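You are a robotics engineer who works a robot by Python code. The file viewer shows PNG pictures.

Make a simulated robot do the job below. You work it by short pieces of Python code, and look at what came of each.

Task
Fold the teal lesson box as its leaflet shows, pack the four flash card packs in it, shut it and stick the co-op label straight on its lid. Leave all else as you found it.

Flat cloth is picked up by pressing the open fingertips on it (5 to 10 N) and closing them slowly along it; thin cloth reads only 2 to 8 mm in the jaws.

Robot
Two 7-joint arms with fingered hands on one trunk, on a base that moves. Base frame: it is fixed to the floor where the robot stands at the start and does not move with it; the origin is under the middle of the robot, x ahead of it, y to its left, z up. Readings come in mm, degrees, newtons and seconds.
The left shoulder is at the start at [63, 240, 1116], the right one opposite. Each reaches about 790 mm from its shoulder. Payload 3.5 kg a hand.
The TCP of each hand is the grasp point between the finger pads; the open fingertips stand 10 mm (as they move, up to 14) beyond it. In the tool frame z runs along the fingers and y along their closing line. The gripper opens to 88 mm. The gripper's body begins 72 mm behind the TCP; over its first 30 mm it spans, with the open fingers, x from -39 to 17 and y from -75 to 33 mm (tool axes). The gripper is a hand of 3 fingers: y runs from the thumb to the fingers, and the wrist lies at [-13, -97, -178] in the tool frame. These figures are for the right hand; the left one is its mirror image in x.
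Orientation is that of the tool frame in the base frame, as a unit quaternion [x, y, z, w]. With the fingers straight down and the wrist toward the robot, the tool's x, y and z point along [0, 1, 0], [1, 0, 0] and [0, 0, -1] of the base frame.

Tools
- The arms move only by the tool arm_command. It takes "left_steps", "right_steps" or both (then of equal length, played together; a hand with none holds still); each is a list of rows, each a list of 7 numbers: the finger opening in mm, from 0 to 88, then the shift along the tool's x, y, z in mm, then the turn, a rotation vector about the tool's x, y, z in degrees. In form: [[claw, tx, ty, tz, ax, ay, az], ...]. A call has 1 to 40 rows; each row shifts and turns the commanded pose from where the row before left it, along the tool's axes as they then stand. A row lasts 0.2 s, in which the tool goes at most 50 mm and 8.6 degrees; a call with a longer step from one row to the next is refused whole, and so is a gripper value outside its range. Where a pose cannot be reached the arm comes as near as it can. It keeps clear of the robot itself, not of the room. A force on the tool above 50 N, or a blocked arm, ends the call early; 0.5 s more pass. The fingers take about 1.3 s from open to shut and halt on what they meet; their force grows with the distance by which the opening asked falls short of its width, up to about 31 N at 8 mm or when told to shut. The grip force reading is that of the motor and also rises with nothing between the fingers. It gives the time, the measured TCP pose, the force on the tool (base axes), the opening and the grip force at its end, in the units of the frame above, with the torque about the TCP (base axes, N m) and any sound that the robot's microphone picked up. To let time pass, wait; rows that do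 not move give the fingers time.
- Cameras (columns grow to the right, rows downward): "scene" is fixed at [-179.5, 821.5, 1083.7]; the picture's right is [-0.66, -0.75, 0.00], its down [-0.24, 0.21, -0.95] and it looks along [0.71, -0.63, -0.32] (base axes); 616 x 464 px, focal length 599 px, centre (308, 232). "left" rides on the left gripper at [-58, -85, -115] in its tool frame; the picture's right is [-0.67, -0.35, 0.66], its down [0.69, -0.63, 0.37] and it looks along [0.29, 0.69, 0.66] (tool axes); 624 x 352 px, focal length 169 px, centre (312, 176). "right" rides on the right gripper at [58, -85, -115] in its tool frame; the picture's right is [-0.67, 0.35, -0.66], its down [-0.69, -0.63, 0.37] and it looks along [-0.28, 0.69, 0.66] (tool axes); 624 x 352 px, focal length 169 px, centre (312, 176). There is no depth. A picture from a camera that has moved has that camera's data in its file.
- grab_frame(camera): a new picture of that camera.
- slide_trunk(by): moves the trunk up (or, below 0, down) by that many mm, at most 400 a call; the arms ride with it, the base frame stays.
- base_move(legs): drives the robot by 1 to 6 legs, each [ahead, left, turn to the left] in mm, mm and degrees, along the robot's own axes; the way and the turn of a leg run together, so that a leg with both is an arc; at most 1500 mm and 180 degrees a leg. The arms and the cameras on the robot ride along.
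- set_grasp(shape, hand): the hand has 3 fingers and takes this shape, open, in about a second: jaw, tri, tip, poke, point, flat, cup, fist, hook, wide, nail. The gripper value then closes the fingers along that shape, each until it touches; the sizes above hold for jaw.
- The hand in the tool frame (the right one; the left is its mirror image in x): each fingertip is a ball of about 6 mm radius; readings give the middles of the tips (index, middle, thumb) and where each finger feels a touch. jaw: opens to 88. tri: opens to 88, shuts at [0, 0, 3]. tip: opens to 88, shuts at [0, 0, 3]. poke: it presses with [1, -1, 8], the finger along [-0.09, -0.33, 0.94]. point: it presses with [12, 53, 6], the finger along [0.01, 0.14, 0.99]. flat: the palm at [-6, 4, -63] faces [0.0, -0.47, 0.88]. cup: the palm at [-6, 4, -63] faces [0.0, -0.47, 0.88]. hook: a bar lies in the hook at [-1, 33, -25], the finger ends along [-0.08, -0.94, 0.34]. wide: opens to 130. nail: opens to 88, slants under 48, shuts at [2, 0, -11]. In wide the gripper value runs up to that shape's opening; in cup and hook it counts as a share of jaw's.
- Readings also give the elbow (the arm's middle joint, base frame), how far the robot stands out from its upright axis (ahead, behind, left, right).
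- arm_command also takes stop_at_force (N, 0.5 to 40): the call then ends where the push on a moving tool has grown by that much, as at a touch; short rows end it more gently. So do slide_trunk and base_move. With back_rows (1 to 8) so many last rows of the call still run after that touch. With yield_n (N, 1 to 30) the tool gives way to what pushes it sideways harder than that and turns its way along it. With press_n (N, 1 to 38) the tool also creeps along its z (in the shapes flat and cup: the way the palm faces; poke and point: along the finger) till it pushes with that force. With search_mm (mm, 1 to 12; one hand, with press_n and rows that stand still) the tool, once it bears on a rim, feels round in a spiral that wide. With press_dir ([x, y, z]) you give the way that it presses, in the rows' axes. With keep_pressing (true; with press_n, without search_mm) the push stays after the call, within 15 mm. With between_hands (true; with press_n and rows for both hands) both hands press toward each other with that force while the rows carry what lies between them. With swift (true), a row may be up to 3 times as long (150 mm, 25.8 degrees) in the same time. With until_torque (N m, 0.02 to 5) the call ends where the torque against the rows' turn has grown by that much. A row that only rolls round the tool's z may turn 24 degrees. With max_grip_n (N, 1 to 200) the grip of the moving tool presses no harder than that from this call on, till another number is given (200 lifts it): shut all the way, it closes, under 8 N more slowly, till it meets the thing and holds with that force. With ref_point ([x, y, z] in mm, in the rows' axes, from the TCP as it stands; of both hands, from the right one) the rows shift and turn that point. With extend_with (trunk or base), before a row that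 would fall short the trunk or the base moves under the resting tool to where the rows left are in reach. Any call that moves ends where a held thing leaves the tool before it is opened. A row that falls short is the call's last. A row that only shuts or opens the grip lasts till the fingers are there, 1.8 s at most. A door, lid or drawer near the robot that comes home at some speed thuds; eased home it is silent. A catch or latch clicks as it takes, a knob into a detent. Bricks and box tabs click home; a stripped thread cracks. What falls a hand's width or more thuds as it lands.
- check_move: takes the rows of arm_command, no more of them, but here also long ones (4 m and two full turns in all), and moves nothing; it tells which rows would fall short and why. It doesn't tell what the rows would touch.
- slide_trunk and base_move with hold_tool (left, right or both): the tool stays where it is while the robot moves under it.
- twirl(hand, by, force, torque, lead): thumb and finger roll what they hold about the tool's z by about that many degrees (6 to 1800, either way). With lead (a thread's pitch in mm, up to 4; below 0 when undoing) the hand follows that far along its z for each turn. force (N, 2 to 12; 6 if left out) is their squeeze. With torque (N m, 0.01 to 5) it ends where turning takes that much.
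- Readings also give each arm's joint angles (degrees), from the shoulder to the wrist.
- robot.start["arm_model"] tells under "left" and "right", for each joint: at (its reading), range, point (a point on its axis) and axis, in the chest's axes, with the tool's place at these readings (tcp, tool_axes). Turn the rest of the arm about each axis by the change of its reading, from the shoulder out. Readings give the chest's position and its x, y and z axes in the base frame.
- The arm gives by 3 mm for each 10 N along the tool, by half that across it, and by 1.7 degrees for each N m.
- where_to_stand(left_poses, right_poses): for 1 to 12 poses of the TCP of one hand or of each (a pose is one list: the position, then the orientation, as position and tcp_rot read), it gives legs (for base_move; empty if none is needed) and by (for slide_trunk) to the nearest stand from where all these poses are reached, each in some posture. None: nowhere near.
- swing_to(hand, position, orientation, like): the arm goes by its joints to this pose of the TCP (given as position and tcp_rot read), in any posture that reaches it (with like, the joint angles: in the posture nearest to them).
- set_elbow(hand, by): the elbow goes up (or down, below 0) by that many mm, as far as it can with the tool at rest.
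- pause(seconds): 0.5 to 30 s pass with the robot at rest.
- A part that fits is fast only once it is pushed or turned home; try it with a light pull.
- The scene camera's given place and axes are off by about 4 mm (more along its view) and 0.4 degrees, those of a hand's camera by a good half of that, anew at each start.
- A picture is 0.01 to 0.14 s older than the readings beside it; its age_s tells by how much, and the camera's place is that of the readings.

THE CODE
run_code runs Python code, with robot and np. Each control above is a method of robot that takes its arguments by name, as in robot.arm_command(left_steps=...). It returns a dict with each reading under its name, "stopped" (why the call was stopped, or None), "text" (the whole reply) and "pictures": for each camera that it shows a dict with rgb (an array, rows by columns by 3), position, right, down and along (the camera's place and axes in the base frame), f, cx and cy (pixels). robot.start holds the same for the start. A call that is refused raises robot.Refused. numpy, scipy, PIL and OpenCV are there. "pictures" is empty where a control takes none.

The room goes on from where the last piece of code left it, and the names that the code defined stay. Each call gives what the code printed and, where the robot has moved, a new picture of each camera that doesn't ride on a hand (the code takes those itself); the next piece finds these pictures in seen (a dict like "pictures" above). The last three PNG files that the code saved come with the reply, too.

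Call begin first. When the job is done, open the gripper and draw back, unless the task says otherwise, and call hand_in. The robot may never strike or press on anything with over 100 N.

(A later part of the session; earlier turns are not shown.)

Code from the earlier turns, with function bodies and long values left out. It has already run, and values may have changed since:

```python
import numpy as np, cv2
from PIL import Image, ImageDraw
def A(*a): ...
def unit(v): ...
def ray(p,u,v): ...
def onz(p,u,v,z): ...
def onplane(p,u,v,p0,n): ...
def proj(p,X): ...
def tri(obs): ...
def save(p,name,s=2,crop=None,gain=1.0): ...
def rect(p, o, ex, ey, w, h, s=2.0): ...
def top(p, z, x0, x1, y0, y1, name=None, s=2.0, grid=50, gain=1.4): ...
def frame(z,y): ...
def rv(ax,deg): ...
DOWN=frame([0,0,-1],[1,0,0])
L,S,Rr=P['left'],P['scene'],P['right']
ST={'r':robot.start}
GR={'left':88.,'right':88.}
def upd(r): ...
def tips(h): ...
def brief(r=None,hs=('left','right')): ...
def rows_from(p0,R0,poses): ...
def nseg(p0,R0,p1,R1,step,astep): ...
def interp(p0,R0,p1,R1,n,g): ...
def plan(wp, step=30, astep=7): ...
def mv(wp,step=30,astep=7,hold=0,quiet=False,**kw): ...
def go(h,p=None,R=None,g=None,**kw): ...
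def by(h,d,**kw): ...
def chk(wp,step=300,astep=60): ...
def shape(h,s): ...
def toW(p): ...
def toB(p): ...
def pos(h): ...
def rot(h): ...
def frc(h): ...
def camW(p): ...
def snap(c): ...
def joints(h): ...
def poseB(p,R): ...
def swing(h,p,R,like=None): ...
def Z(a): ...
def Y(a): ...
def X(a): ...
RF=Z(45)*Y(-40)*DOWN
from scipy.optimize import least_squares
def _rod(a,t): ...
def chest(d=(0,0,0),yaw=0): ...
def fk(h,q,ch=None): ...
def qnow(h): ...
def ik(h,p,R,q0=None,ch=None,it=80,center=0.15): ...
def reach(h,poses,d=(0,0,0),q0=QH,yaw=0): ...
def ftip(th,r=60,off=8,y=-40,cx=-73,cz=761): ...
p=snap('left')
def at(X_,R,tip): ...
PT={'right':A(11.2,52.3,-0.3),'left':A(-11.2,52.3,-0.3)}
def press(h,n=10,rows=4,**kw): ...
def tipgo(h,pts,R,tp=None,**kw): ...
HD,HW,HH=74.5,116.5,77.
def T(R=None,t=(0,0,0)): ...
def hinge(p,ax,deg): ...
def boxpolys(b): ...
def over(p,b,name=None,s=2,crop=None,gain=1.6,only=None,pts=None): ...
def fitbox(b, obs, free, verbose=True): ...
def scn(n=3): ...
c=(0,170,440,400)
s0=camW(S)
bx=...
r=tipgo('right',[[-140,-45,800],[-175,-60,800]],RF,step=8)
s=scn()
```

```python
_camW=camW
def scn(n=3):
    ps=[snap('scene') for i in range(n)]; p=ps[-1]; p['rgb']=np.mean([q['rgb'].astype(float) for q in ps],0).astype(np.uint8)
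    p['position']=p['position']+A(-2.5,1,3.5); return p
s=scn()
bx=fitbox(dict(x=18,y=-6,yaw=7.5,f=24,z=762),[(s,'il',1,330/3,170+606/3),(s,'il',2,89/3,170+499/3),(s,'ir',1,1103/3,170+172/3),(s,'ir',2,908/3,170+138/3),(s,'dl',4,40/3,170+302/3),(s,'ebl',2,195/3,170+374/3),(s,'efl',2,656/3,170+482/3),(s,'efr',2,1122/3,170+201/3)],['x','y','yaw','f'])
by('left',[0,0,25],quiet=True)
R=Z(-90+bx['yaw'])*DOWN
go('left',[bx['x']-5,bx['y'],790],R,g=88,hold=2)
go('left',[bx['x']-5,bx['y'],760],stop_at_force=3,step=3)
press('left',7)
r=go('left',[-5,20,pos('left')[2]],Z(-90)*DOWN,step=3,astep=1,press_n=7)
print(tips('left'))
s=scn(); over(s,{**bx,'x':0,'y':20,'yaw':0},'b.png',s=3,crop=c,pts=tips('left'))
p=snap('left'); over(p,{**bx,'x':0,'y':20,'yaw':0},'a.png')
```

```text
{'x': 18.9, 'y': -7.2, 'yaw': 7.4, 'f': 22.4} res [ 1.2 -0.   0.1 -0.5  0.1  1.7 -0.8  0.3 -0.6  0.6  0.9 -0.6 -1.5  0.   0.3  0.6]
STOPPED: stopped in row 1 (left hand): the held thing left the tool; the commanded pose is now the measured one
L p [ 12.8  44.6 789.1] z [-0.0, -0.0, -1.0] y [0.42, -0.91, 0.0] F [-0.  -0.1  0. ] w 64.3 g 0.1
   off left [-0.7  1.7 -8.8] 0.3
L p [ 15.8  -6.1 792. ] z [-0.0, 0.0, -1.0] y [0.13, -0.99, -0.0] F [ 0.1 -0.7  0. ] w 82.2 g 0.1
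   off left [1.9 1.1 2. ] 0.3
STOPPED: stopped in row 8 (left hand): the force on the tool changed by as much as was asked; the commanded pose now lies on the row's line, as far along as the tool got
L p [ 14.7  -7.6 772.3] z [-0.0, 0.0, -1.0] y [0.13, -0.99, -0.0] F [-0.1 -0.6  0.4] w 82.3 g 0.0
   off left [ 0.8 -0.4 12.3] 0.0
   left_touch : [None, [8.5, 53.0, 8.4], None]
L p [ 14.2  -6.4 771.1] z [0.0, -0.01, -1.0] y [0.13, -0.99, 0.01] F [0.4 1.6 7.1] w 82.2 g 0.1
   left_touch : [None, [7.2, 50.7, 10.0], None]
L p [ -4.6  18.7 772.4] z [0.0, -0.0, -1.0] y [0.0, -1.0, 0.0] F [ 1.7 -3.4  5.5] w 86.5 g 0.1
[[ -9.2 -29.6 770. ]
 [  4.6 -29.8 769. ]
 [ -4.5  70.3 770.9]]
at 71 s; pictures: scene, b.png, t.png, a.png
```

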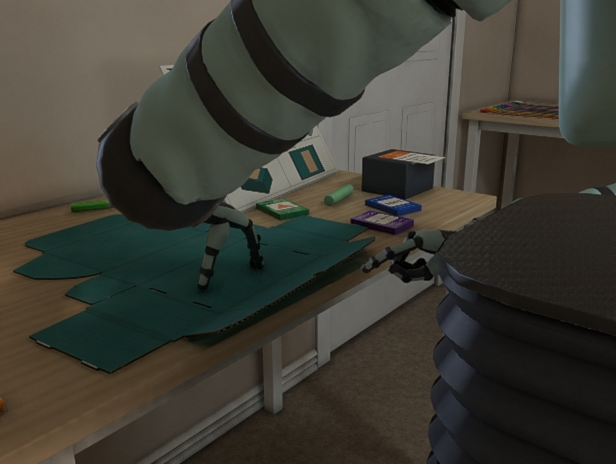

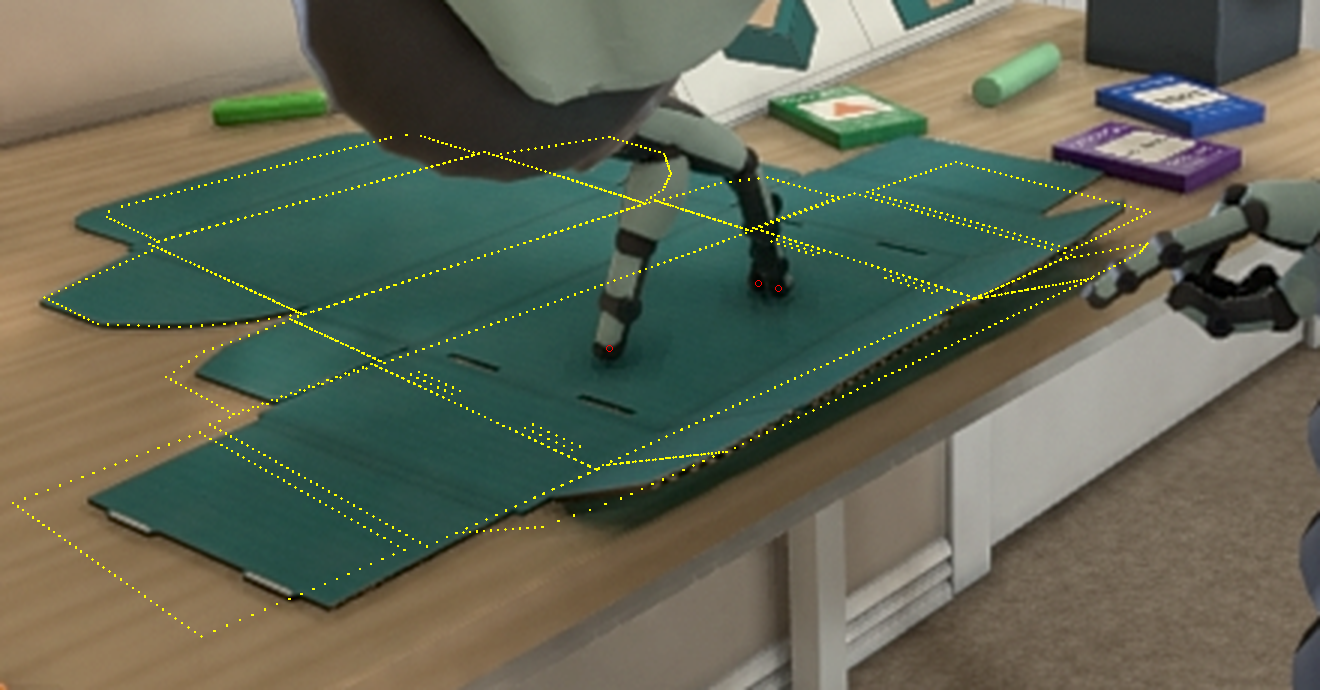

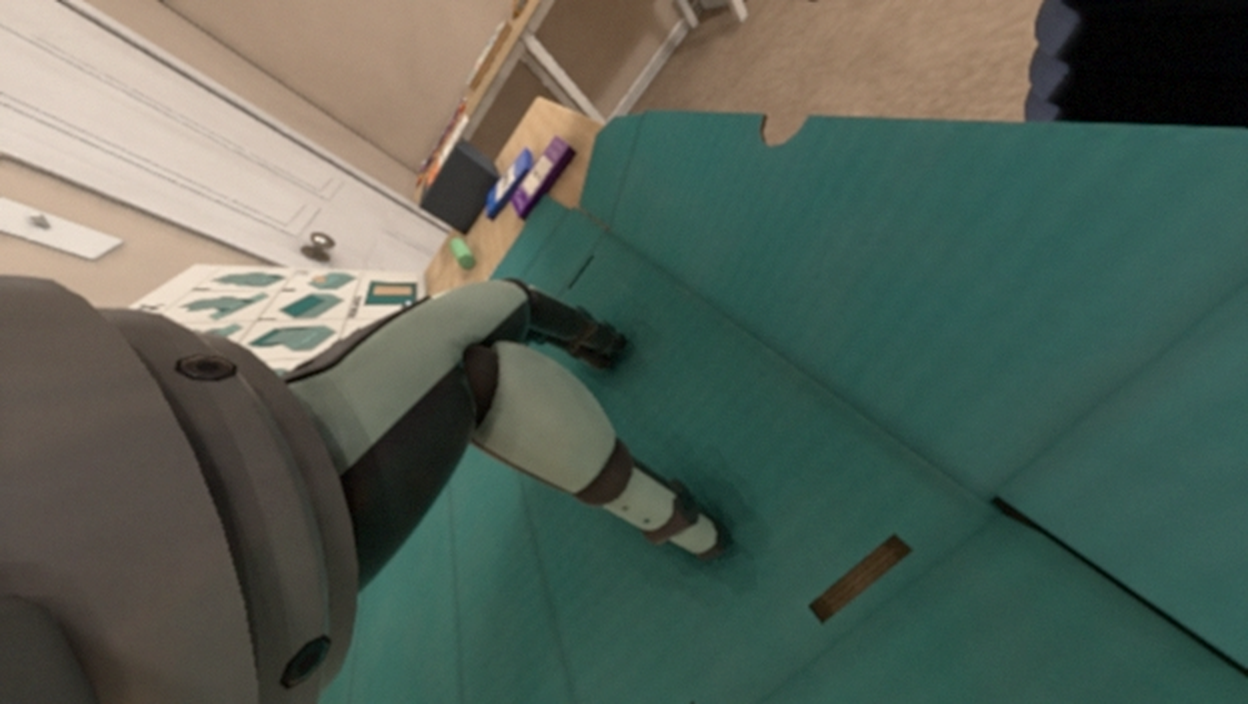

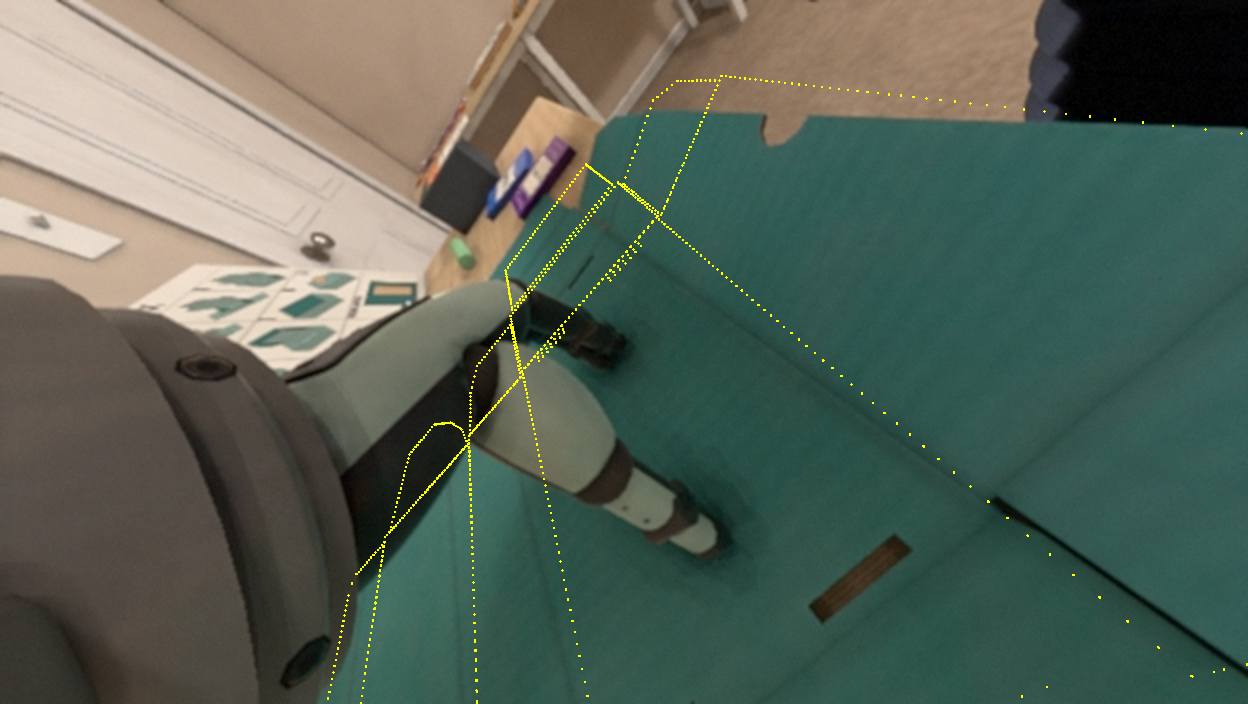

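```python
def Bp(x,y,z): return A(bx['x'],bx['y'],0)+Z(bx['yaw']).apply([x,y,0])+A(0,0,z)
def BR(R): return Z(bx['yaw'])*R
def inB(p): return Z(-bx['yaw']).apply(np.array(p,float)-A(bx['x'],bx['y'],0))
def lift(h,d,**kw):
    tgt=pos(h)+A(0,0,d)
    for i in range(3):
        r=go(h,tgt,quiet=True,**kw)
        if not r['stopped']: break
    return r
lift('left',15)
R=BR(Z(-90)*X(0)*DOWN)*X(1.0)
go('left',Bp(5,0,782),R,g=78,hold=2)
go('left',Bp(5,0,760),stop_at_force=3,step=3)
press('left',18); print(inB(tips('left')))
def ftip(th,r=60,off=8,y=0):
    t=np.radians(th); return Bp(-74.5-r*np.cos(t)-off*np.sin(t),y,761+r*np.sin(t)-off*np.cos(t))
RF=BR(Z(35)*Y(-40)*DOWN)
tipgo('right',[Bp(-175,-25,772),Bp(-150,-22,772)],RF,quiet=True,step=15)
for ths in ([20],[30,40],[50,60],[70,80],[90]):
    r=tipgo('right',[ftip(t,y=-20) for t in ths],RF,step=6,hold=3,quiet=True)
    print(ths[-1],r['right_mean force'],frc('left'),r.get('right_touch'),inB(tips('right')[0]))
s=scn(); over(s,{**bx,'f':90},'b.png',s=3,crop=c,pts=tips('right'))
```

```text
L p [ 23.8  -5.9 784.9] z [-0.01, 0.02, -1.0] y [0.13, -0.99, -0.02] F [-0.7 -0.6 -0.4] w 79.3 g 0.0
   off left [-0.   0.7  2.9] 0.3
STOPPED: stopped in row 5 (left hand): the force on the tool changed by as much as was asked; the commanded pose now lies on the row's line, as far along as the tool got
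L p [ 24.9  -6.5 774.7] z [-0.01, 0.02, -1.0] y [0.13, -0.99, -0.02] F [ 0.5 -0.7  0.8] w 79.3 g 0.0
   off left [ 1.1  0.  14.7] 0.0
   left_touch : [[-5.4, 44.3, 9.3], [8.0, 45.7, 9.1], [0.3, -46.1, 7.8]]
L p [ 25.5  -6.9 771.4] z [0.0, -0.01, -1.0] y [0.13, -0.99, 0.01] F [-0.3  1.7 19.6] w 77.6 g 0.0
[[  1.8 -44.9 768.2]
 [ 15.9 -45.7 769. ]
 [  6.4  45.6 768.1]]
20 [-0.2, -0.44, 0.32] [-0.9  5.  17.6] [[8.6, 54.2, -23.7], None, None] [-133.7  -17.9  774.2]
40 [-1.44, 0.73, -2.1] [-2.1  3.5 17.7] [[8.9, 55.1, -18.4], None, None] [-126.6  -20.5  791.5]
60 [-2.51, -1.31, -4.15] [-1.2  3.5 17.7] [[7.5, 58.1, -0.3], None, None] [-110.9  -21.1  808.9]
80 [-3.14, -0.81, -1.67] [ 0.7  3.4 17. ] [[9.7, 60.9, 2.1], None, None] [-92.8 -17.6 826. ]
90 [-2.73, -0.2, 1.05] [-2.7  2.8 18.9] [[7.9, 59.8, 3.8], None, None] [-82.3 -20.  821.7]
at 87 s; pictures: scene, t.png, b.png
```

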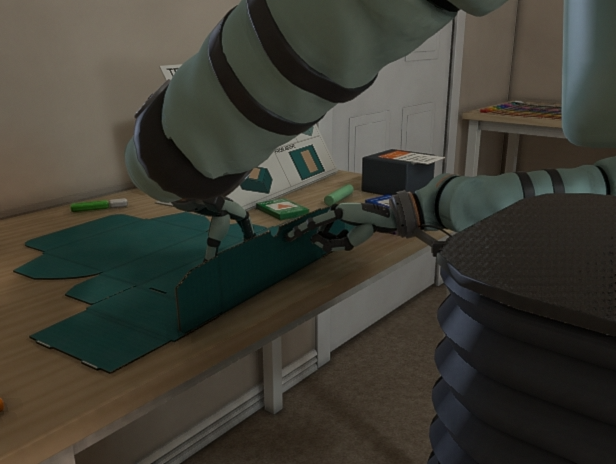

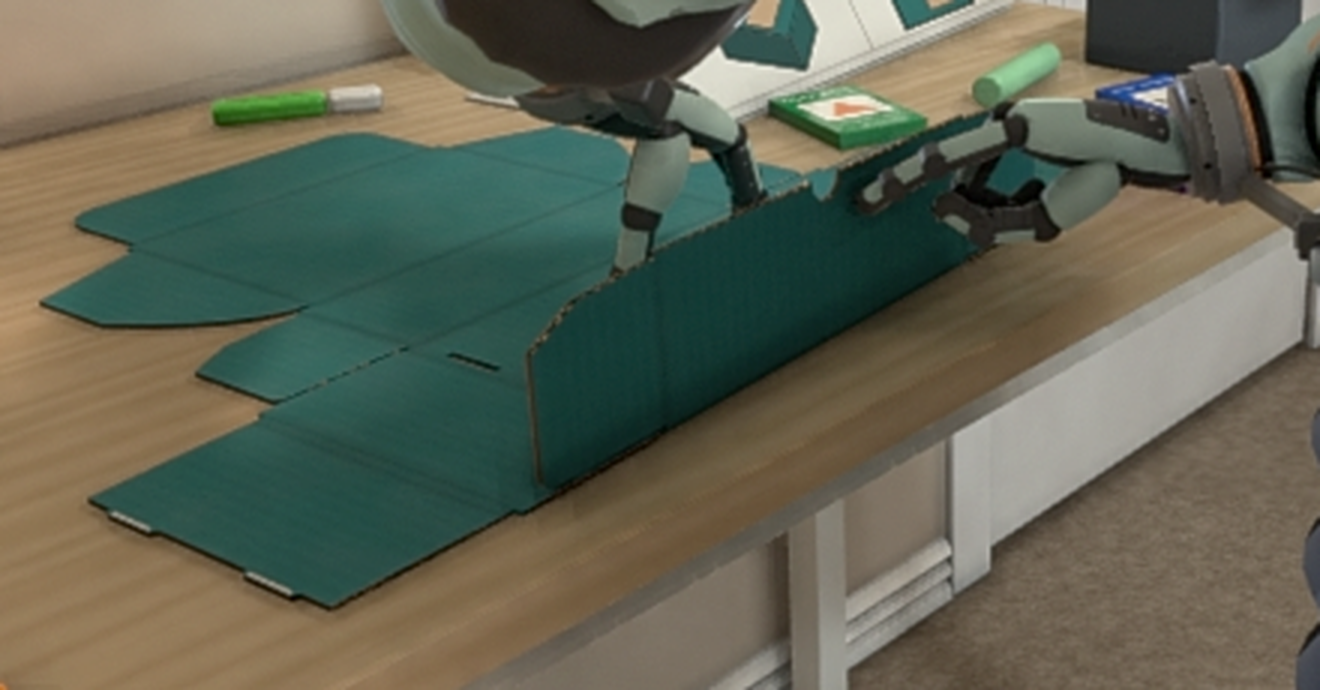

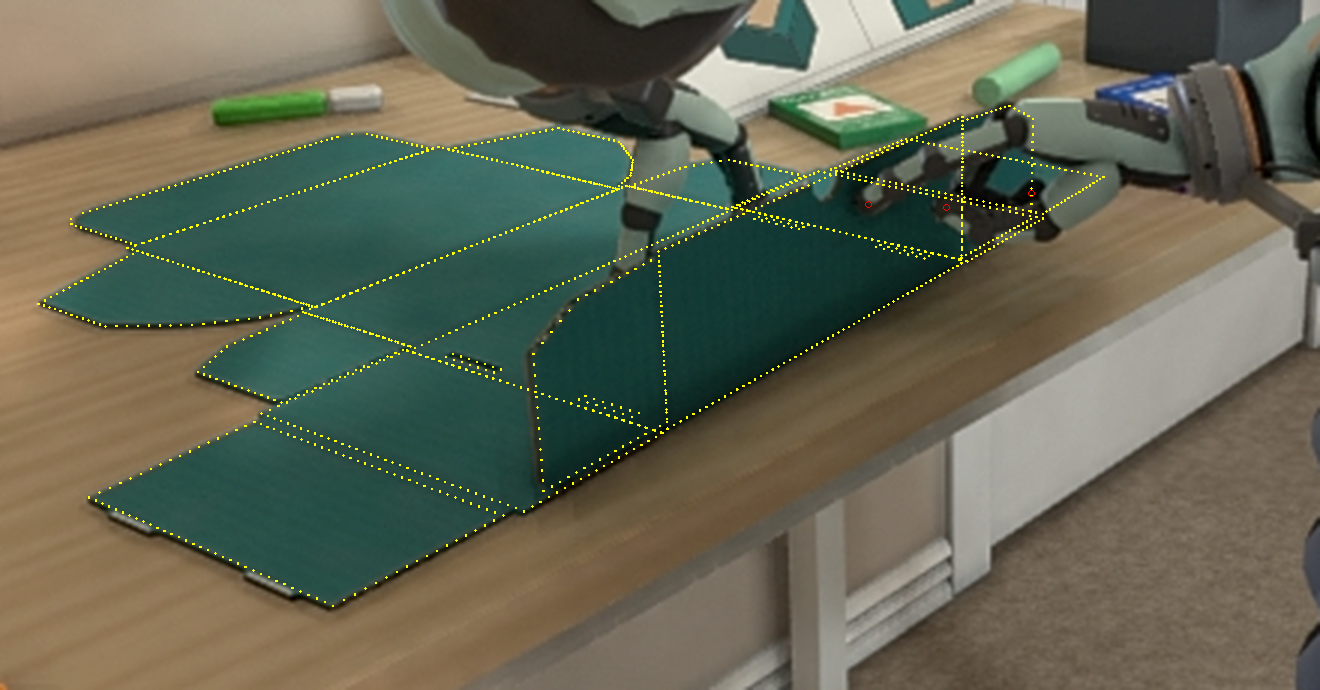

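```python
RF2=BR(Z(30)*Y(-25)*DOWN)
r=mv({'right':[(at(ftip(100,y=-20),RF2,PT['right']),RF2),(at(ftip(110,y=-20),RF2,PT['right']),RF2),(at(ftip(118,y=-20),RF2,PT['right']),RF2)]},step=5,astep=3,hold=3,quiet=True)
print(r['right_mean force'],frc('left'),r.get('right_touch'),inB(tips('right')[0]))
s=scn(); over(s,{**bx,'f':118},'a.png',s=3,crop=c)
r=tipgo('right',[ftip(105,y=-20),ftip(90,y=-20),ftip(75,y=-20),ftip(70,y=-20,off=30)],RF2,step=6,hold=3,quiet=True)
s=scn(); over(s,{**bx,'f':90},'b.png',s=3,crop=c)
```

```text
[-3.52, -1.41, 0.56] [-2.3  2.7 19.1] [[9.5, 59.3, 3.9], None, None] [-51.8 -20.4 817. ]
at 93 s; pictures: scene, a.png, t.png, b.png
```

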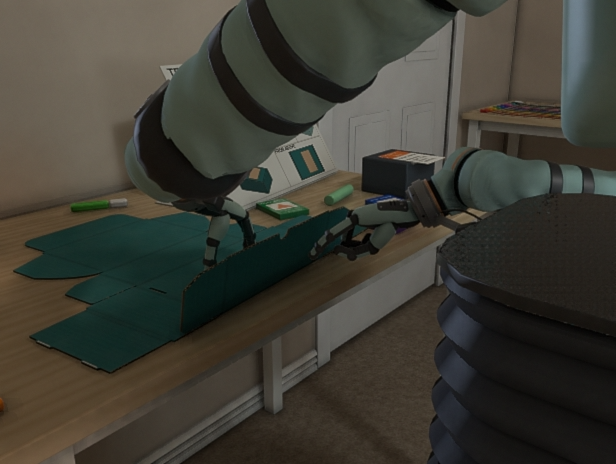

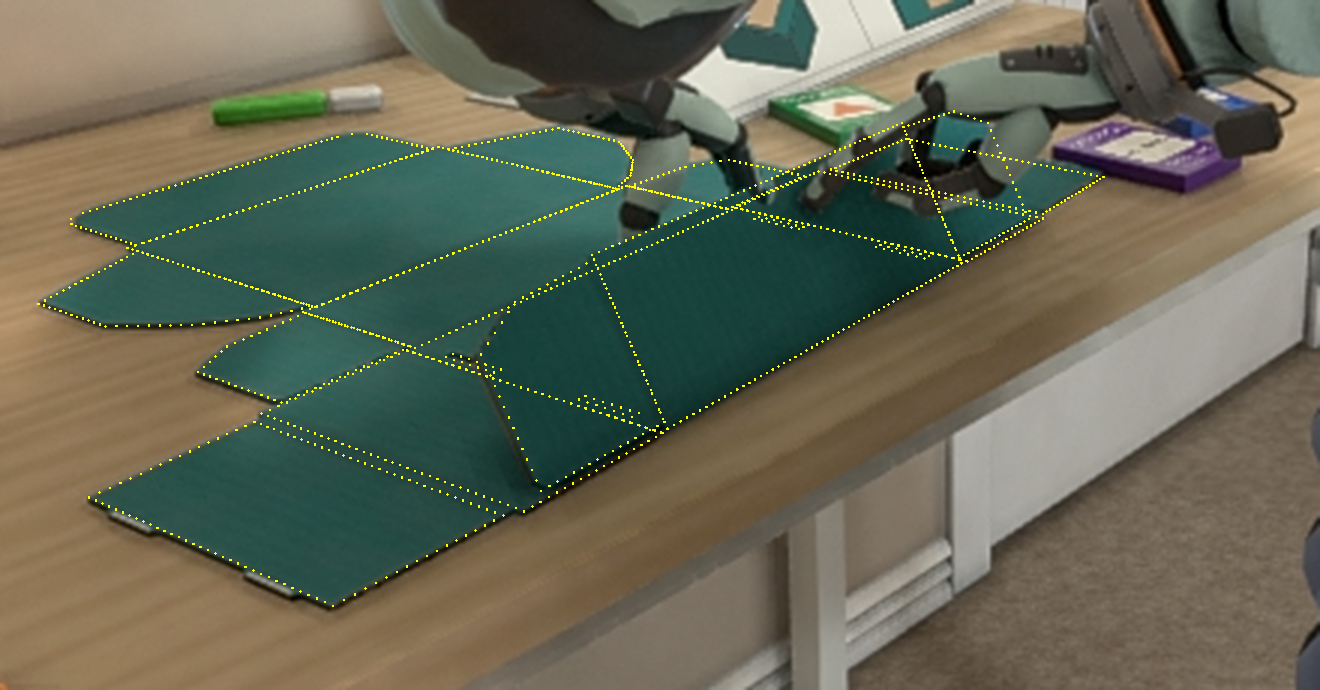

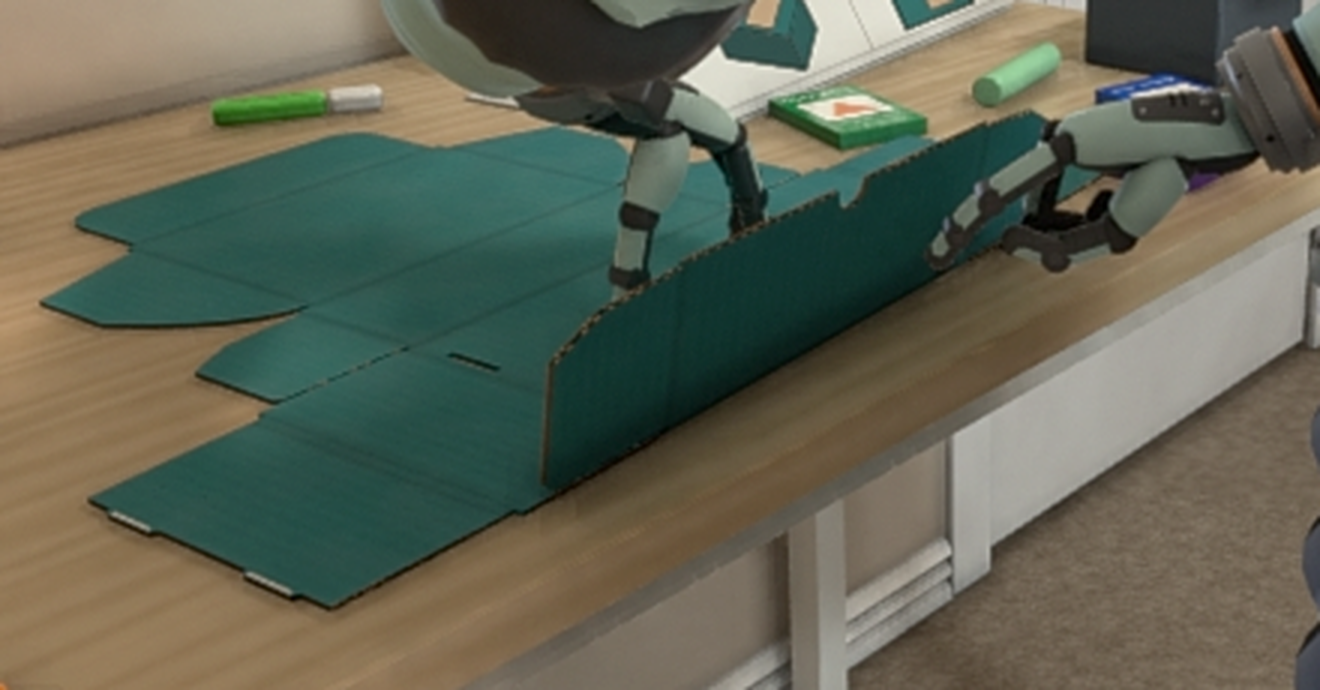

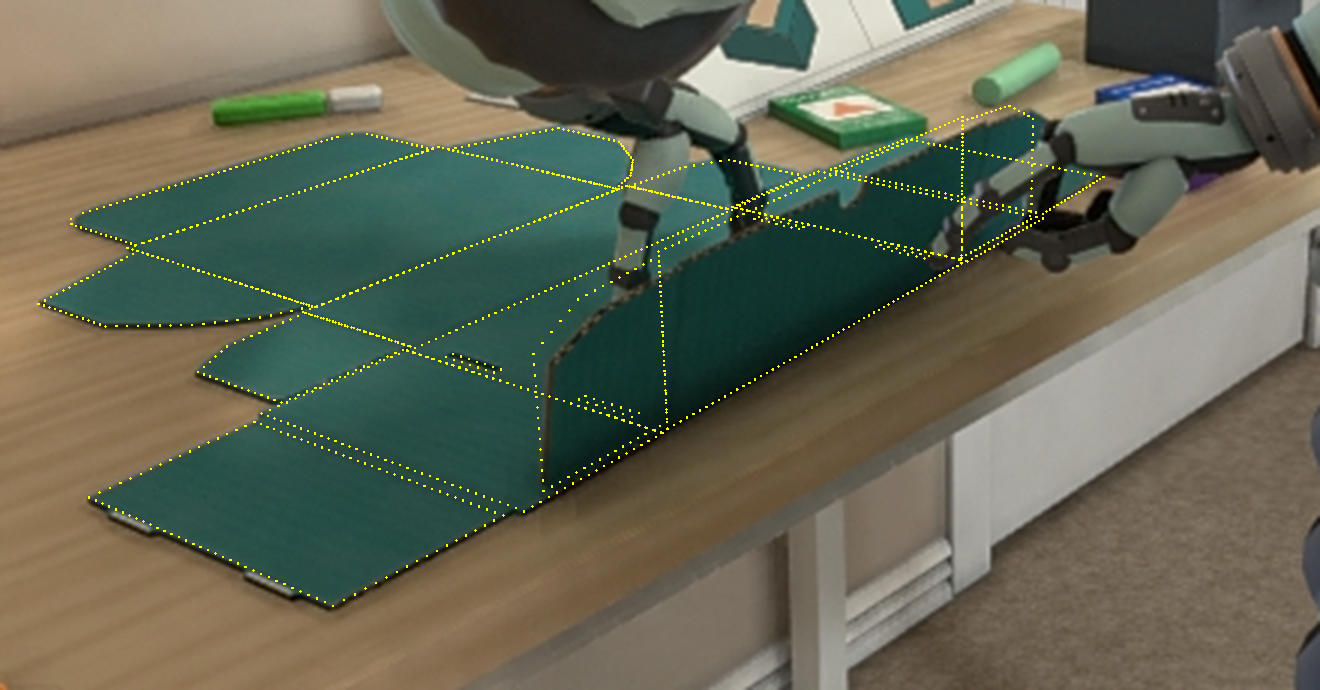

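```python
upd(robot.pause(seconds=8))
s1=scn(); a=over(s1,{**bx,'f':81},s=3,crop=(130,220,300,350),only=['f','efl'])
r=tipgo('right',[ftip(t,y=-20) for t in (75,90,105,118,124,128)],RF2,step=6,hold=4,quiet=True)
print(r['right_mean force'],frc('left'),r.get('right_touch'),r.get('left_touch'),inB(tips('right')[0]))
s=scn(); b=over(s,{**bx,'f':128},s=3,crop=(130,220,300,350),only=['f','efl'])
r=tipgo('right',[ftip(115,y=-20),ftip(100,y=-20),ftip(85,y=-20),ftip(80,y=-20,off=35)],RF2,step=6,hold=3,quiet=True)
s=scn(); d=over(s,{**bx,'f':90},s=3,crop=(130,220,300,350),only=['f','efl'])
def cat(ims,name,vert=False):
    if vert:
        W=Image.new('RGB',(max(i.width for i in ims),sum(i.height for i in ims))); y=0
        for i in ims: W.paste(i,(0,y)); y+=i.height
    else:
        W=Image.new('RGB',(sum(i.width for i in ims),max(i.height for i in ims))); x=0
        for i in ims: W.paste(i,(x,0)); x+=i.width
    W.save(name)
cat([a,b,d],'a.png')
# keep the helper picture out of the replies
src=open('/workdir/lib5.py').read().replace("save(p,'/tmp/t.png'","save(p,None"); open('/workdir/lib5.py','w').write(src)
def save(p,name=None,s=2,crop=None,gain=1.0):
    a=p['rgb'] if isinstance(p,dict) else p
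    if gain!=1: a=(255*np.clip((a/255.)*gain,0,1)**0.85).astype(np.uint8)
    im=Image.fromarray(a)
    if crop: im=im.crop(crop)
    im=im.resize((int(im.width*s),int(im.height*s)),Image.LANCZOS)
    if name and not name.startswith('/tmp'): im.save(name)
    return im
```

```text
[-2.68, -0.99, 1.12] [ 0.4  0.6 16.9] [[9.3, 58.5, 3.1], None, None] [[-4.7, 44.0, 7.8], [7.6, 46.2, 7.9], [-1.1, -47.8, 7.9]] [-45.7 -18.9 818.3]
at 110 s; pictures: scene, t.png, a.png
```

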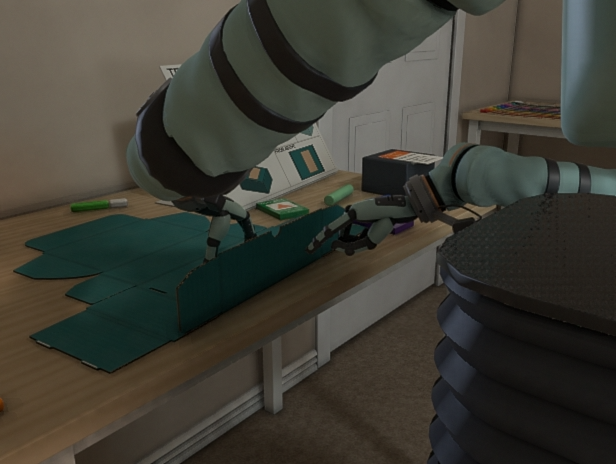

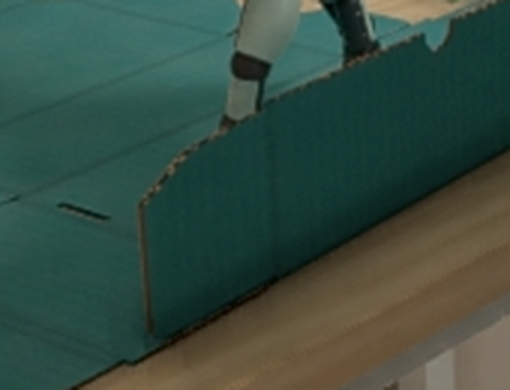

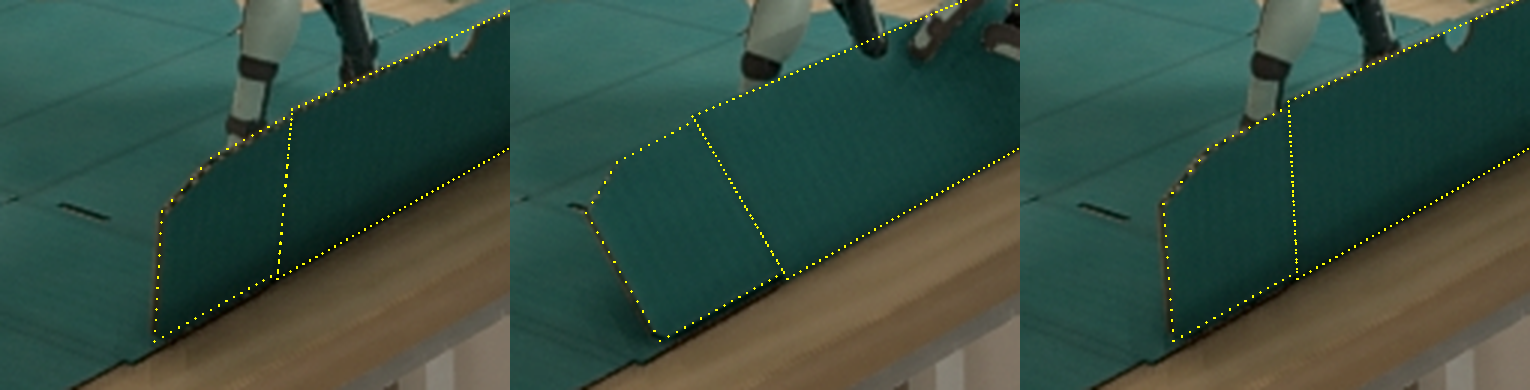

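```python
bx['f']=90
by('right',[-20,-40,110],quiet=True)
lift('left',150); brief()
NT={'left':A(0.1,-28.7,-10.6),'right':A(-0.1,-28.7,-10.6)}
RH=BR(Z(90)*DOWN)
for d in [(130,0,-50),(160,0,-30),(180,0,0)]:
    print(d)
    reach('right',[(Bp(10,0,900),RH),(Bp(10,0,771),RH),(Bp(0,-200,771),RH)],d)
    Rn=BR(Z(-70)*Y(-8)*DOWN); Rn2=BR(Z(-90)*Y(-8)*DOWN)
    reach('left',[(at(Bp(210,180,766),Rn,NT['left']),Rn),(at(Bp(230,180,766),Rn2,NT['left']),Rn2),(at(Bp(180,160,870),Y(-40)*Rn2,NT['left']),Y(-40)*Rn2),(at(Bp(60,160,910),Y(-80)*Rn2,NT['left']),Y(-80)*Rn2)],d)
```

```text
   left_touch : [[-4.8, 43.8, 7.3], [8.4, 46.4, 8.3], [-0.9, -48.1, 7.2]]
   right_touch : [[9.3, 58.5, 3.1], None, None]
L p [ 27.   -9.1 913.1] z [-0.0, 0.02, -1.0] y [0.13, -0.99, -0.02] F [-0.3  0.2 -0.5] w 76.9 g 0.0
R p [-145.1 -120.5  901.5] z [0.34, 0.25, -0.91] y [0.72, 0.55, 0.42] F [ 0.6 -0.2  0.1] w 0.0 g 0.1
(130, 0, -50)
r [ 29  -6 900] q [ 66  39 -53 101 112 -81  -7] err 0 0 elb [ -72 -354 1031] wr [  54 -100 1078]
r [ 29  -6 771] q [ 52  31 -55  91  99 -75 -21] err 0 0 elb [-108 -337  954] wr [  54 -100  949]
r [  45 -206  771] q [ 39  51 -39  92 118 -86 -43] err 0 0 elb [-177 -446  971] wr [  70 -300  949]
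l [218 172 759] q [ 50  23 -12  51  91 -79 -41] err 0 0 elb [-112  309  943] wr [173 285 922]
l [228 171 759] q [ 66  14  24  21  70 -98 -67] err 9 2 elb [ -64  260 1003] wr [211 292 926]
l [184 145 867] q [ 35  33 -16  94  87 -65 -60] err 0 0 elb [-178  373  913] wr [ 77 266 990]
l [ 65 130 913] q [ 10  47 -27 126  38 -14 -66] err 0 0 elb [-307  443  907] wr [-96 251 938]
(160, 0, -30)
r [ 29  -6 900] q [ 63  40 -56 108 107 -77  -4] err 0 0 elb [ -51 -365 1042] wr [  54 -100 1078]
r [ 29  -6 771] q [ 49  32 -58  96  95 -71 -19] err 0 0 elb [ -91 -348  963] wr [  54 -100  949]
r [  45 -206  771] q [ 34  54 -40  97 115 -80 -44] err 0 0 elb [-167 -458  987] wr [  70 -300  949]
l [218 172 759] q [ 43  26 -17  60  92 -75 -38] err 0 0 elb [-109  331  943] wr [173 285 922]
l [228 171 759] q [ 58  17   4  30  89 -97 -63] err 0 0 elb [-54 274 991] wr [225 293 922]
l [184 145 867] q [ 30  37 -19 100  85 -59 -59] err 0 0 elb [-173  392  928] wr [ 77 266 990]
l [ 65 130 913] q [  4  47 -28 129  31 -11 -65] err 0 0 elb [-307  445  924] wr [-96 251 938]
(180, 0, 0)
r [ 29  -6 900] q [ 59  40 -58 111 102 -75  -3] err 0 0 elb [ -43 -370 1052] wr [  54 -100 1078]
r [ 29  -6 771] q [ 45  31 -59  96  90 -68 -21] err 0 0 elb [ -88 -349  976] wr [  54 -100  949]
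r [  45 -206  771] q [ 30  53 -41  98 111 -77 -47] err 0 0 elb [-164 -458 1003] wr [  70 -300  949]
l [218 172 759] q [ 39  26 -18  62  91 -71 -41] err 0 0 elb [-107  334  958] wr [173 285 922]
l [228 171 759] q [ 52  17  -1  35  92 -94 -64] err 0 0 elb [-53 281 995] wr [225 293 922]
l [184 145 867] q [ 25  37 -21 101  83 -54 -62] err 0 0 elb [-175  397  949] wr [ 77 266 990]
l [ 65 130 913] q [ -1  46 -31 127  26  -5 -68] err 0 0 elb [-309  443  952] wr [-96 251 938]
at 112 s; pictures: scene
```

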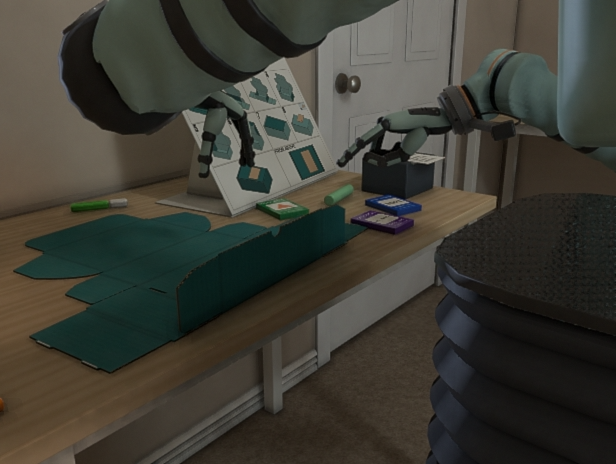

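```python
def upd(r):
    if 'left_position' in r or 'right_position' in r:
        ST['r']={**{k:v for k,v in ST['r'].items() if not any(w in k for w in ('touch','sound','mean','stopped','press'))},**r}
    return r
o,d1=ray(S,363,292); o,d2=ray(S,437,250)
t=np.linalg.lstsq(np.c_[-d1,d2],A(-57,-8,50),rcond=None)[0]; print('platform corner',toW(o+d1*t[0]),'base then',toW([-0.6,307.4,0]))
shape('right','jaw'); 
r=mv({'left':[([0,260,950],Z(-70)*DOWN)],'right':[([-80,-200,950],Z(50)*DOWN)]}); joints('left'); joints('right')
r=upd(robot.slide_trunk(by=-40)); brief(r)
r=upd(robot.base_move(legs=[[150,0,0]],hold_tool='both')); brief(r); print(toW(r['robot x, y, heading'][:2]+[0]),r['robot x, y, heading']); joints('left'); joints('right')
```

```text
platform corner [-337.6  184.7  896.6] base then [-469.7   -5.9    0. ]
L p [ -0.9 260.  952.2] z [0.0, -0.0, -1.0] y [0.34, -0.94, 0.0] F [ 0.2 -0.1  0.1] w 77.0 g 0.0
R p [ -81.4 -199.5  951.4] z [0.0, 0.0, -1.0] y [0.64, 0.77, 0.0] F [ 0.5 -0.3 -0.2] w 79.6 g 0.0
left [48.3, 59.6, -29.2, 88.0, 121.2, -88.2, -18.4] elbow [-288.8  456.2 1086.2]
right [34.6, 58.4, -22.1, 121.1, 94.6, -85.8, 26.2] elbow [-329.9 -476.7 1045.9]
L p [ -1.8 261.4 912. ] z [0.0, -0.0, -1.0] y [0.34, -0.94, 0.0] F [0.3 0.5 0.1] w 77.0 g 0.0
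R p [ -80.9 -198.7  911. ] z [-0.0, 0.0, -1.0] y [0.64, 0.77, -0.0] F [ 0.2 -0.5 -0.4] w 79.6 g 0.1
   cut short : leg 1
L p [  0.2 259.6 912.1] z [0.0, 0.0, -1.0] y [0.34, -0.94, 0.0] F [0.4 0.4 0.5] w 77.0 g 0.0
R p [ -80.9 -201.1  909.8] z [-0.01, 0.0, -1.0] y [0.65, 0.76, -0.0] F [-0.1 -0.1  0.1] w 79.6 g 0.0
[-447.8   -6.1    0. ] [21.2, 310.2, 7.8]
left [36.2, 75.8, -25.2, 112.5, 121.4, -75.0, -14.7] elbow [-265.9  511.1 1074.7]
right [37.1, 84.9, -35.5, 141.8, 85.6, -60.0, 36.1] elbow [-281.5 -533.9 1112.4]
at 120 s; pictures: scene
```

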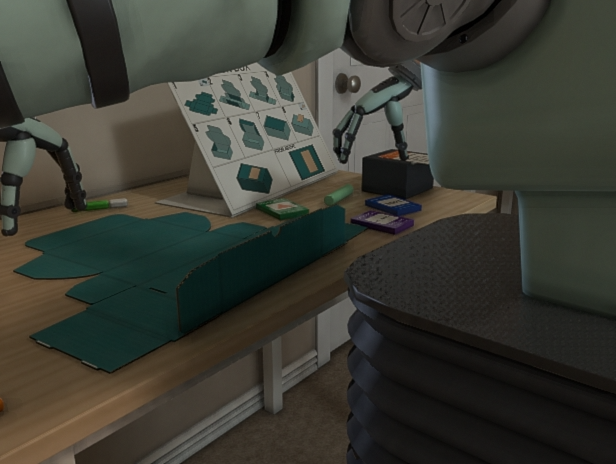

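```python
RH=BR(Z(90)*DOWN)*X(1.0)
r=mv({'right':[(Bp(5,-20,920),RH)],'left':[([60,260,912],Z(-70)*DOWN)]}); joints('right')
r=upd(robot.base_move(legs=[[80,0,0]],hold_tool='both')); brief(r); print(toW(r['robot x, y, heading'][:2]+[0]),r['robot x, y, heading']); joints('left'); joints('right')
go('right',Bp(25,20,785),RH,g=78,hold=2)
go('right',Bp(25,20,760),stop_at_force=3,step=3)
press('right',16); print(inB(tips('right'))); joints('right')
shape('left','nail')
Rn=BR(Z(-80)*Y(-8)*DOWN)
go('left',at(Bp(222,195,800),Rn,NT['left']),Rn,g=45,hold=3); joints('left'); print(ST['r']['left_fingertips'])
p=snap('left'); over(p,bx,'a.png'); p=snap('right'); over(p,bx,'b.png')
```

```text
R p [ 30.2 -27.2 920.2] z [-0.0, -0.02, -1.0] y [-0.13, 0.99, -0.02] F [0.5 0.3 0.6] w 79.6 g 0.1
L p [ 59.5 258.  912.6] z [0.0, -0.0, -1.0] y [0.34, -0.94, 0.0] F [-0.8 -0.8 -0.3] w 77.0 g 0.1
   off right [ 3.7 -0.9  0.2] 0.3
right [71.4, 40.7, -52.0, 95.5, 118.5, -84.8, -11.3] elbow [-100.2 -355.9 1055.2]
L p [ 61.7 258.2 911.3] z [0.0, 0.0, -1.0] y [0.34, -0.94, 0.0] F [ 0.2  0.3 -0.3] w 77.0 g 0.0
R p [ 32.1 -27.2 920.4] z [0.0, -0.02, -1.0] y [-0.13, 0.99, -0.02] F [ 0.2 -0.1  0.1] w 79.6 g 0.2
[-366.7   -8.     0. ] [101.8, 319.3, 8.0]
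left [32.2, 79.1, -23.3, 117.2, 121.0, -71.8, -14.5] elbow [-201.2  517.6 1083.5]
right [67.3, 45.8, -52.7, 115.4, 111.7, -81.2, 1.8] elbow [ -36.4 -386.  1049.6]
R p [ 40.8  17.8 785.1] z [0.0, -0.02, -1.0] y [-0.13, 0.99, -0.02] F [-0.1  0.8 -0.2] w 79.2 g 0.2
STOPPED: stopped in row 6 (right hand): the force on the tool changed by as much as was asked; the commanded pose now lies on the row's line, as far along as the tool got
   right_touch : [None, [-7.7, 47.8, 9.5], None]
R p [ 40.3  15.4 774.5] z [0.0, -0.01, -1.0] y [-0.13, 0.99, -0.01] F [ 0.  -0.5  1.8] w 78.4 g 0.0
   off right [-0.9 -0.5 14.5] 0.2
   right_touch : [None, [-8.1, 46.0, 8.8], None]
R p [ 40.2  16.3 771.9] z [0.0, 0.0, -1.0] y [-0.13, 0.99, 0.0] F [-0.2 -2.4 13.6] w 78.2 g 0.1
[[ 19.8  65.4 769.3]
 [ 32.6  65.  769.5]
 [ 24.1 -25.  768.6]]
right [54.6, 31.3, -59.5, 97.6, 93.2, -70.4, -14.5] elbow [ -64.6 -336.8  957.7]
   right_touch : [None, [-8.2, 47.1, 10.3], None]
L p [226.4 183.7 793.8] z [0.05, -0.13, -0.99] y [0.3, -0.94, 0.14] F [ 0.9 -0.1  0.3] w 44.1 g 0.0
   off left [ 3.6 -2.5  0.3] 0.3
left [51.8, 40.8, -34.0, 65.3, 114.0, -74.6, -40.9] elbow [-76.3 381.1 982.9]
[[-0.2, 29.7, -11.1], [7.2, -3.1, -40.1], [-0.6, -28.8, -11.8]]
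at 133 s; pictures: scene, a.png, b.png
```

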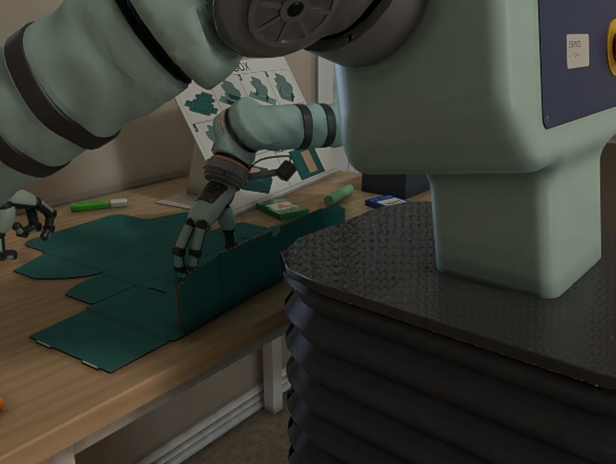

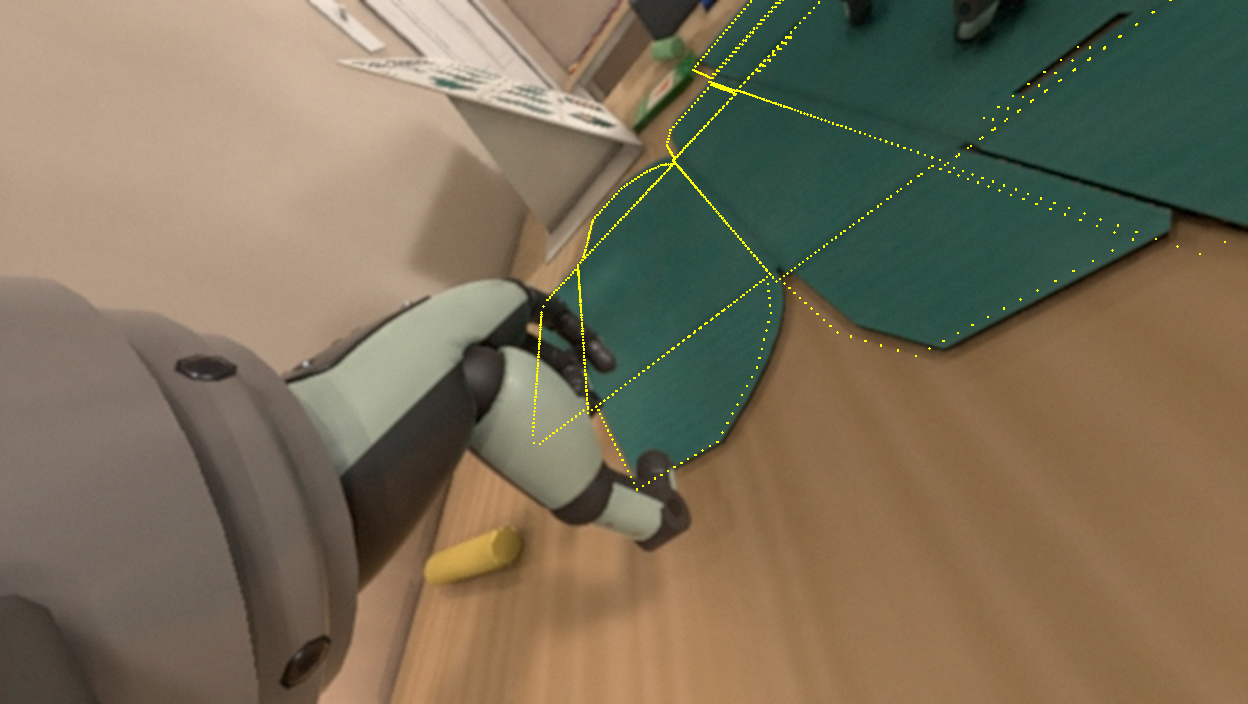

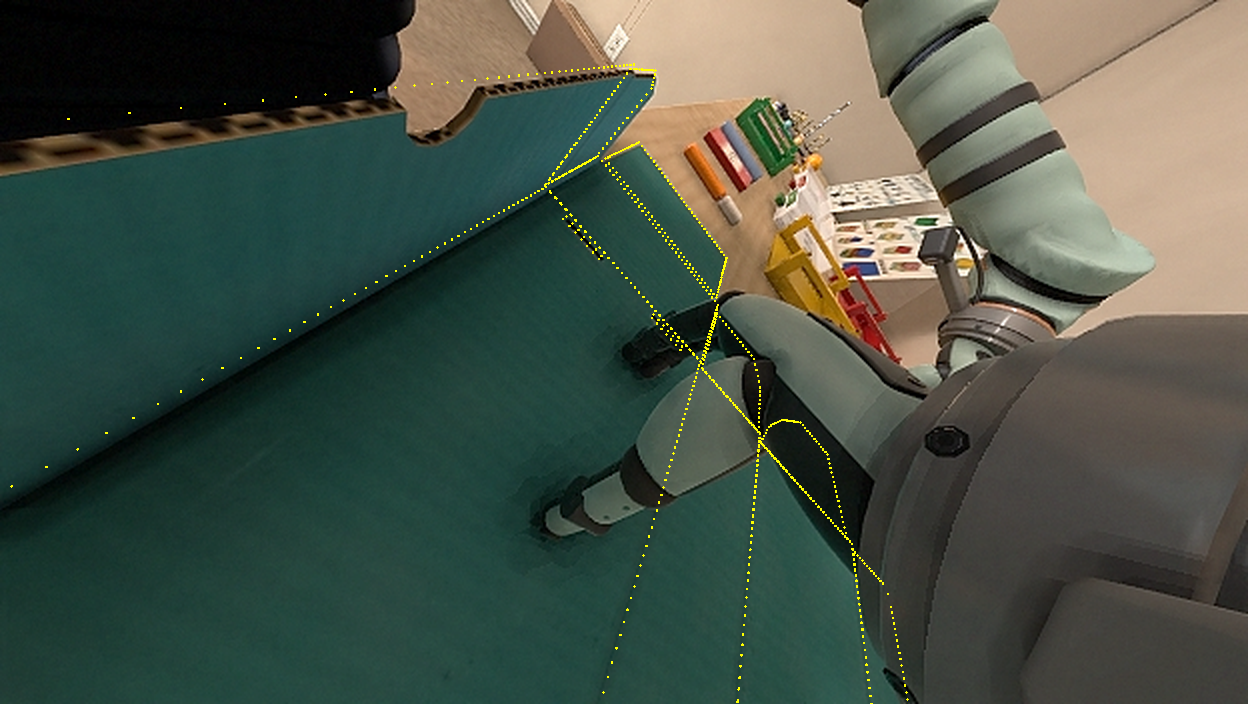

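```python
NT={'left':A(-0.6,-28.8,-11.8),'right':A(0.6,-28.8,-11.8)}
tipgo('left',[Bp(228,192,778)],Rn,NT['left'])
r=tipgo('left',[Bp(228,192,755)],Rn,NT['left'],step=2,stop_at_force=2.5); print(inB(tips('left')))
r=upd(robot.arm_command(left_steps=[[45,0,0,0,0,0,0]]*3,press_n=2.5)); brief(r,('left',)); print(inB(tips('left')))
z0=pos('left')[2]
for k in range(4):
    r=by('left',Z(bx['yaw']).apply([0,-6,0]),step=2,hold=2,quiet=True); print(r['left_mean force'],r.get('left_touch'),inB(tips('left')[2]))
p=snap('left'); save(p,'a.png',s=4,crop=(230,120,450,300),gain=1.6)
s=scn(); save(s,'b.png',s=6,crop=(0,190,180,320),gain=1.8)
```

```text
right_touch : [None, [-8.5, 47.8, 9.6], None]
L p [229.3 183.5 771.9] z [0.04, -0.13, -0.99] y [0.3, -0.94, 0.14] F [-0.7 -0.1  0.1] w 44.0 g 0.0
STOPPED: stopped in row 7 (left hand): the force on the tool changed by as much as was asked; the commanded pose now lies on the row's line, as far along as the tool got
   left_touch : [None, None, [3.3, -26.1, -4.5]]
   right_touch : [None, [-8.4, 46.2, 8.9], None]
L p [228.  185.6 761.1] z [0.04, -0.13, -0.99] y [0.3, -0.94, 0.14] F [-0.5 -0.4  0.6] w 45.7 g 0.0
   off left [-1.9  1.6 13.8] 0.1
[[236.8 136.8 776.2]
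 [237.7 174.  800.4]
 [228.  194.6 768.1]]
   left_touch : [None, None, [3.0, -25.5, -4.5]]
   right_touch : [None, [-7.1, 47.8, 9.9], None]
L p [227.9 185.6 760.9] z [0.04, -0.13, -0.99] y [0.3, -0.95, 0.14] F [1.  0.1 2.6] w 44.5 g 0.0
[[236.7 136.8 776. ]
 [237.6 174.  800.2]
 [226.8 193.9 768.3]]
[-0.25, 0.23, 0.7] [None, None, [2.1, -25.4, -4.7]] [229.  187.3 767. ]
[-0.9, 0.83, 3.07] [None, None, [2.6, -26.6, -4.3]] [228.  182.4 766. ]
[-0.47, 3.62, 3.38] [None, None, [1.1, -25.9, -5.5]] [227.9 177.2 766. ]
[-0.14, 4.86, 2.3] [None, None, [-3.1, -25.3, -5.5]] [228.2 172.2 767.6]
at 141 s; pictures: scene, a.png, b.png
```

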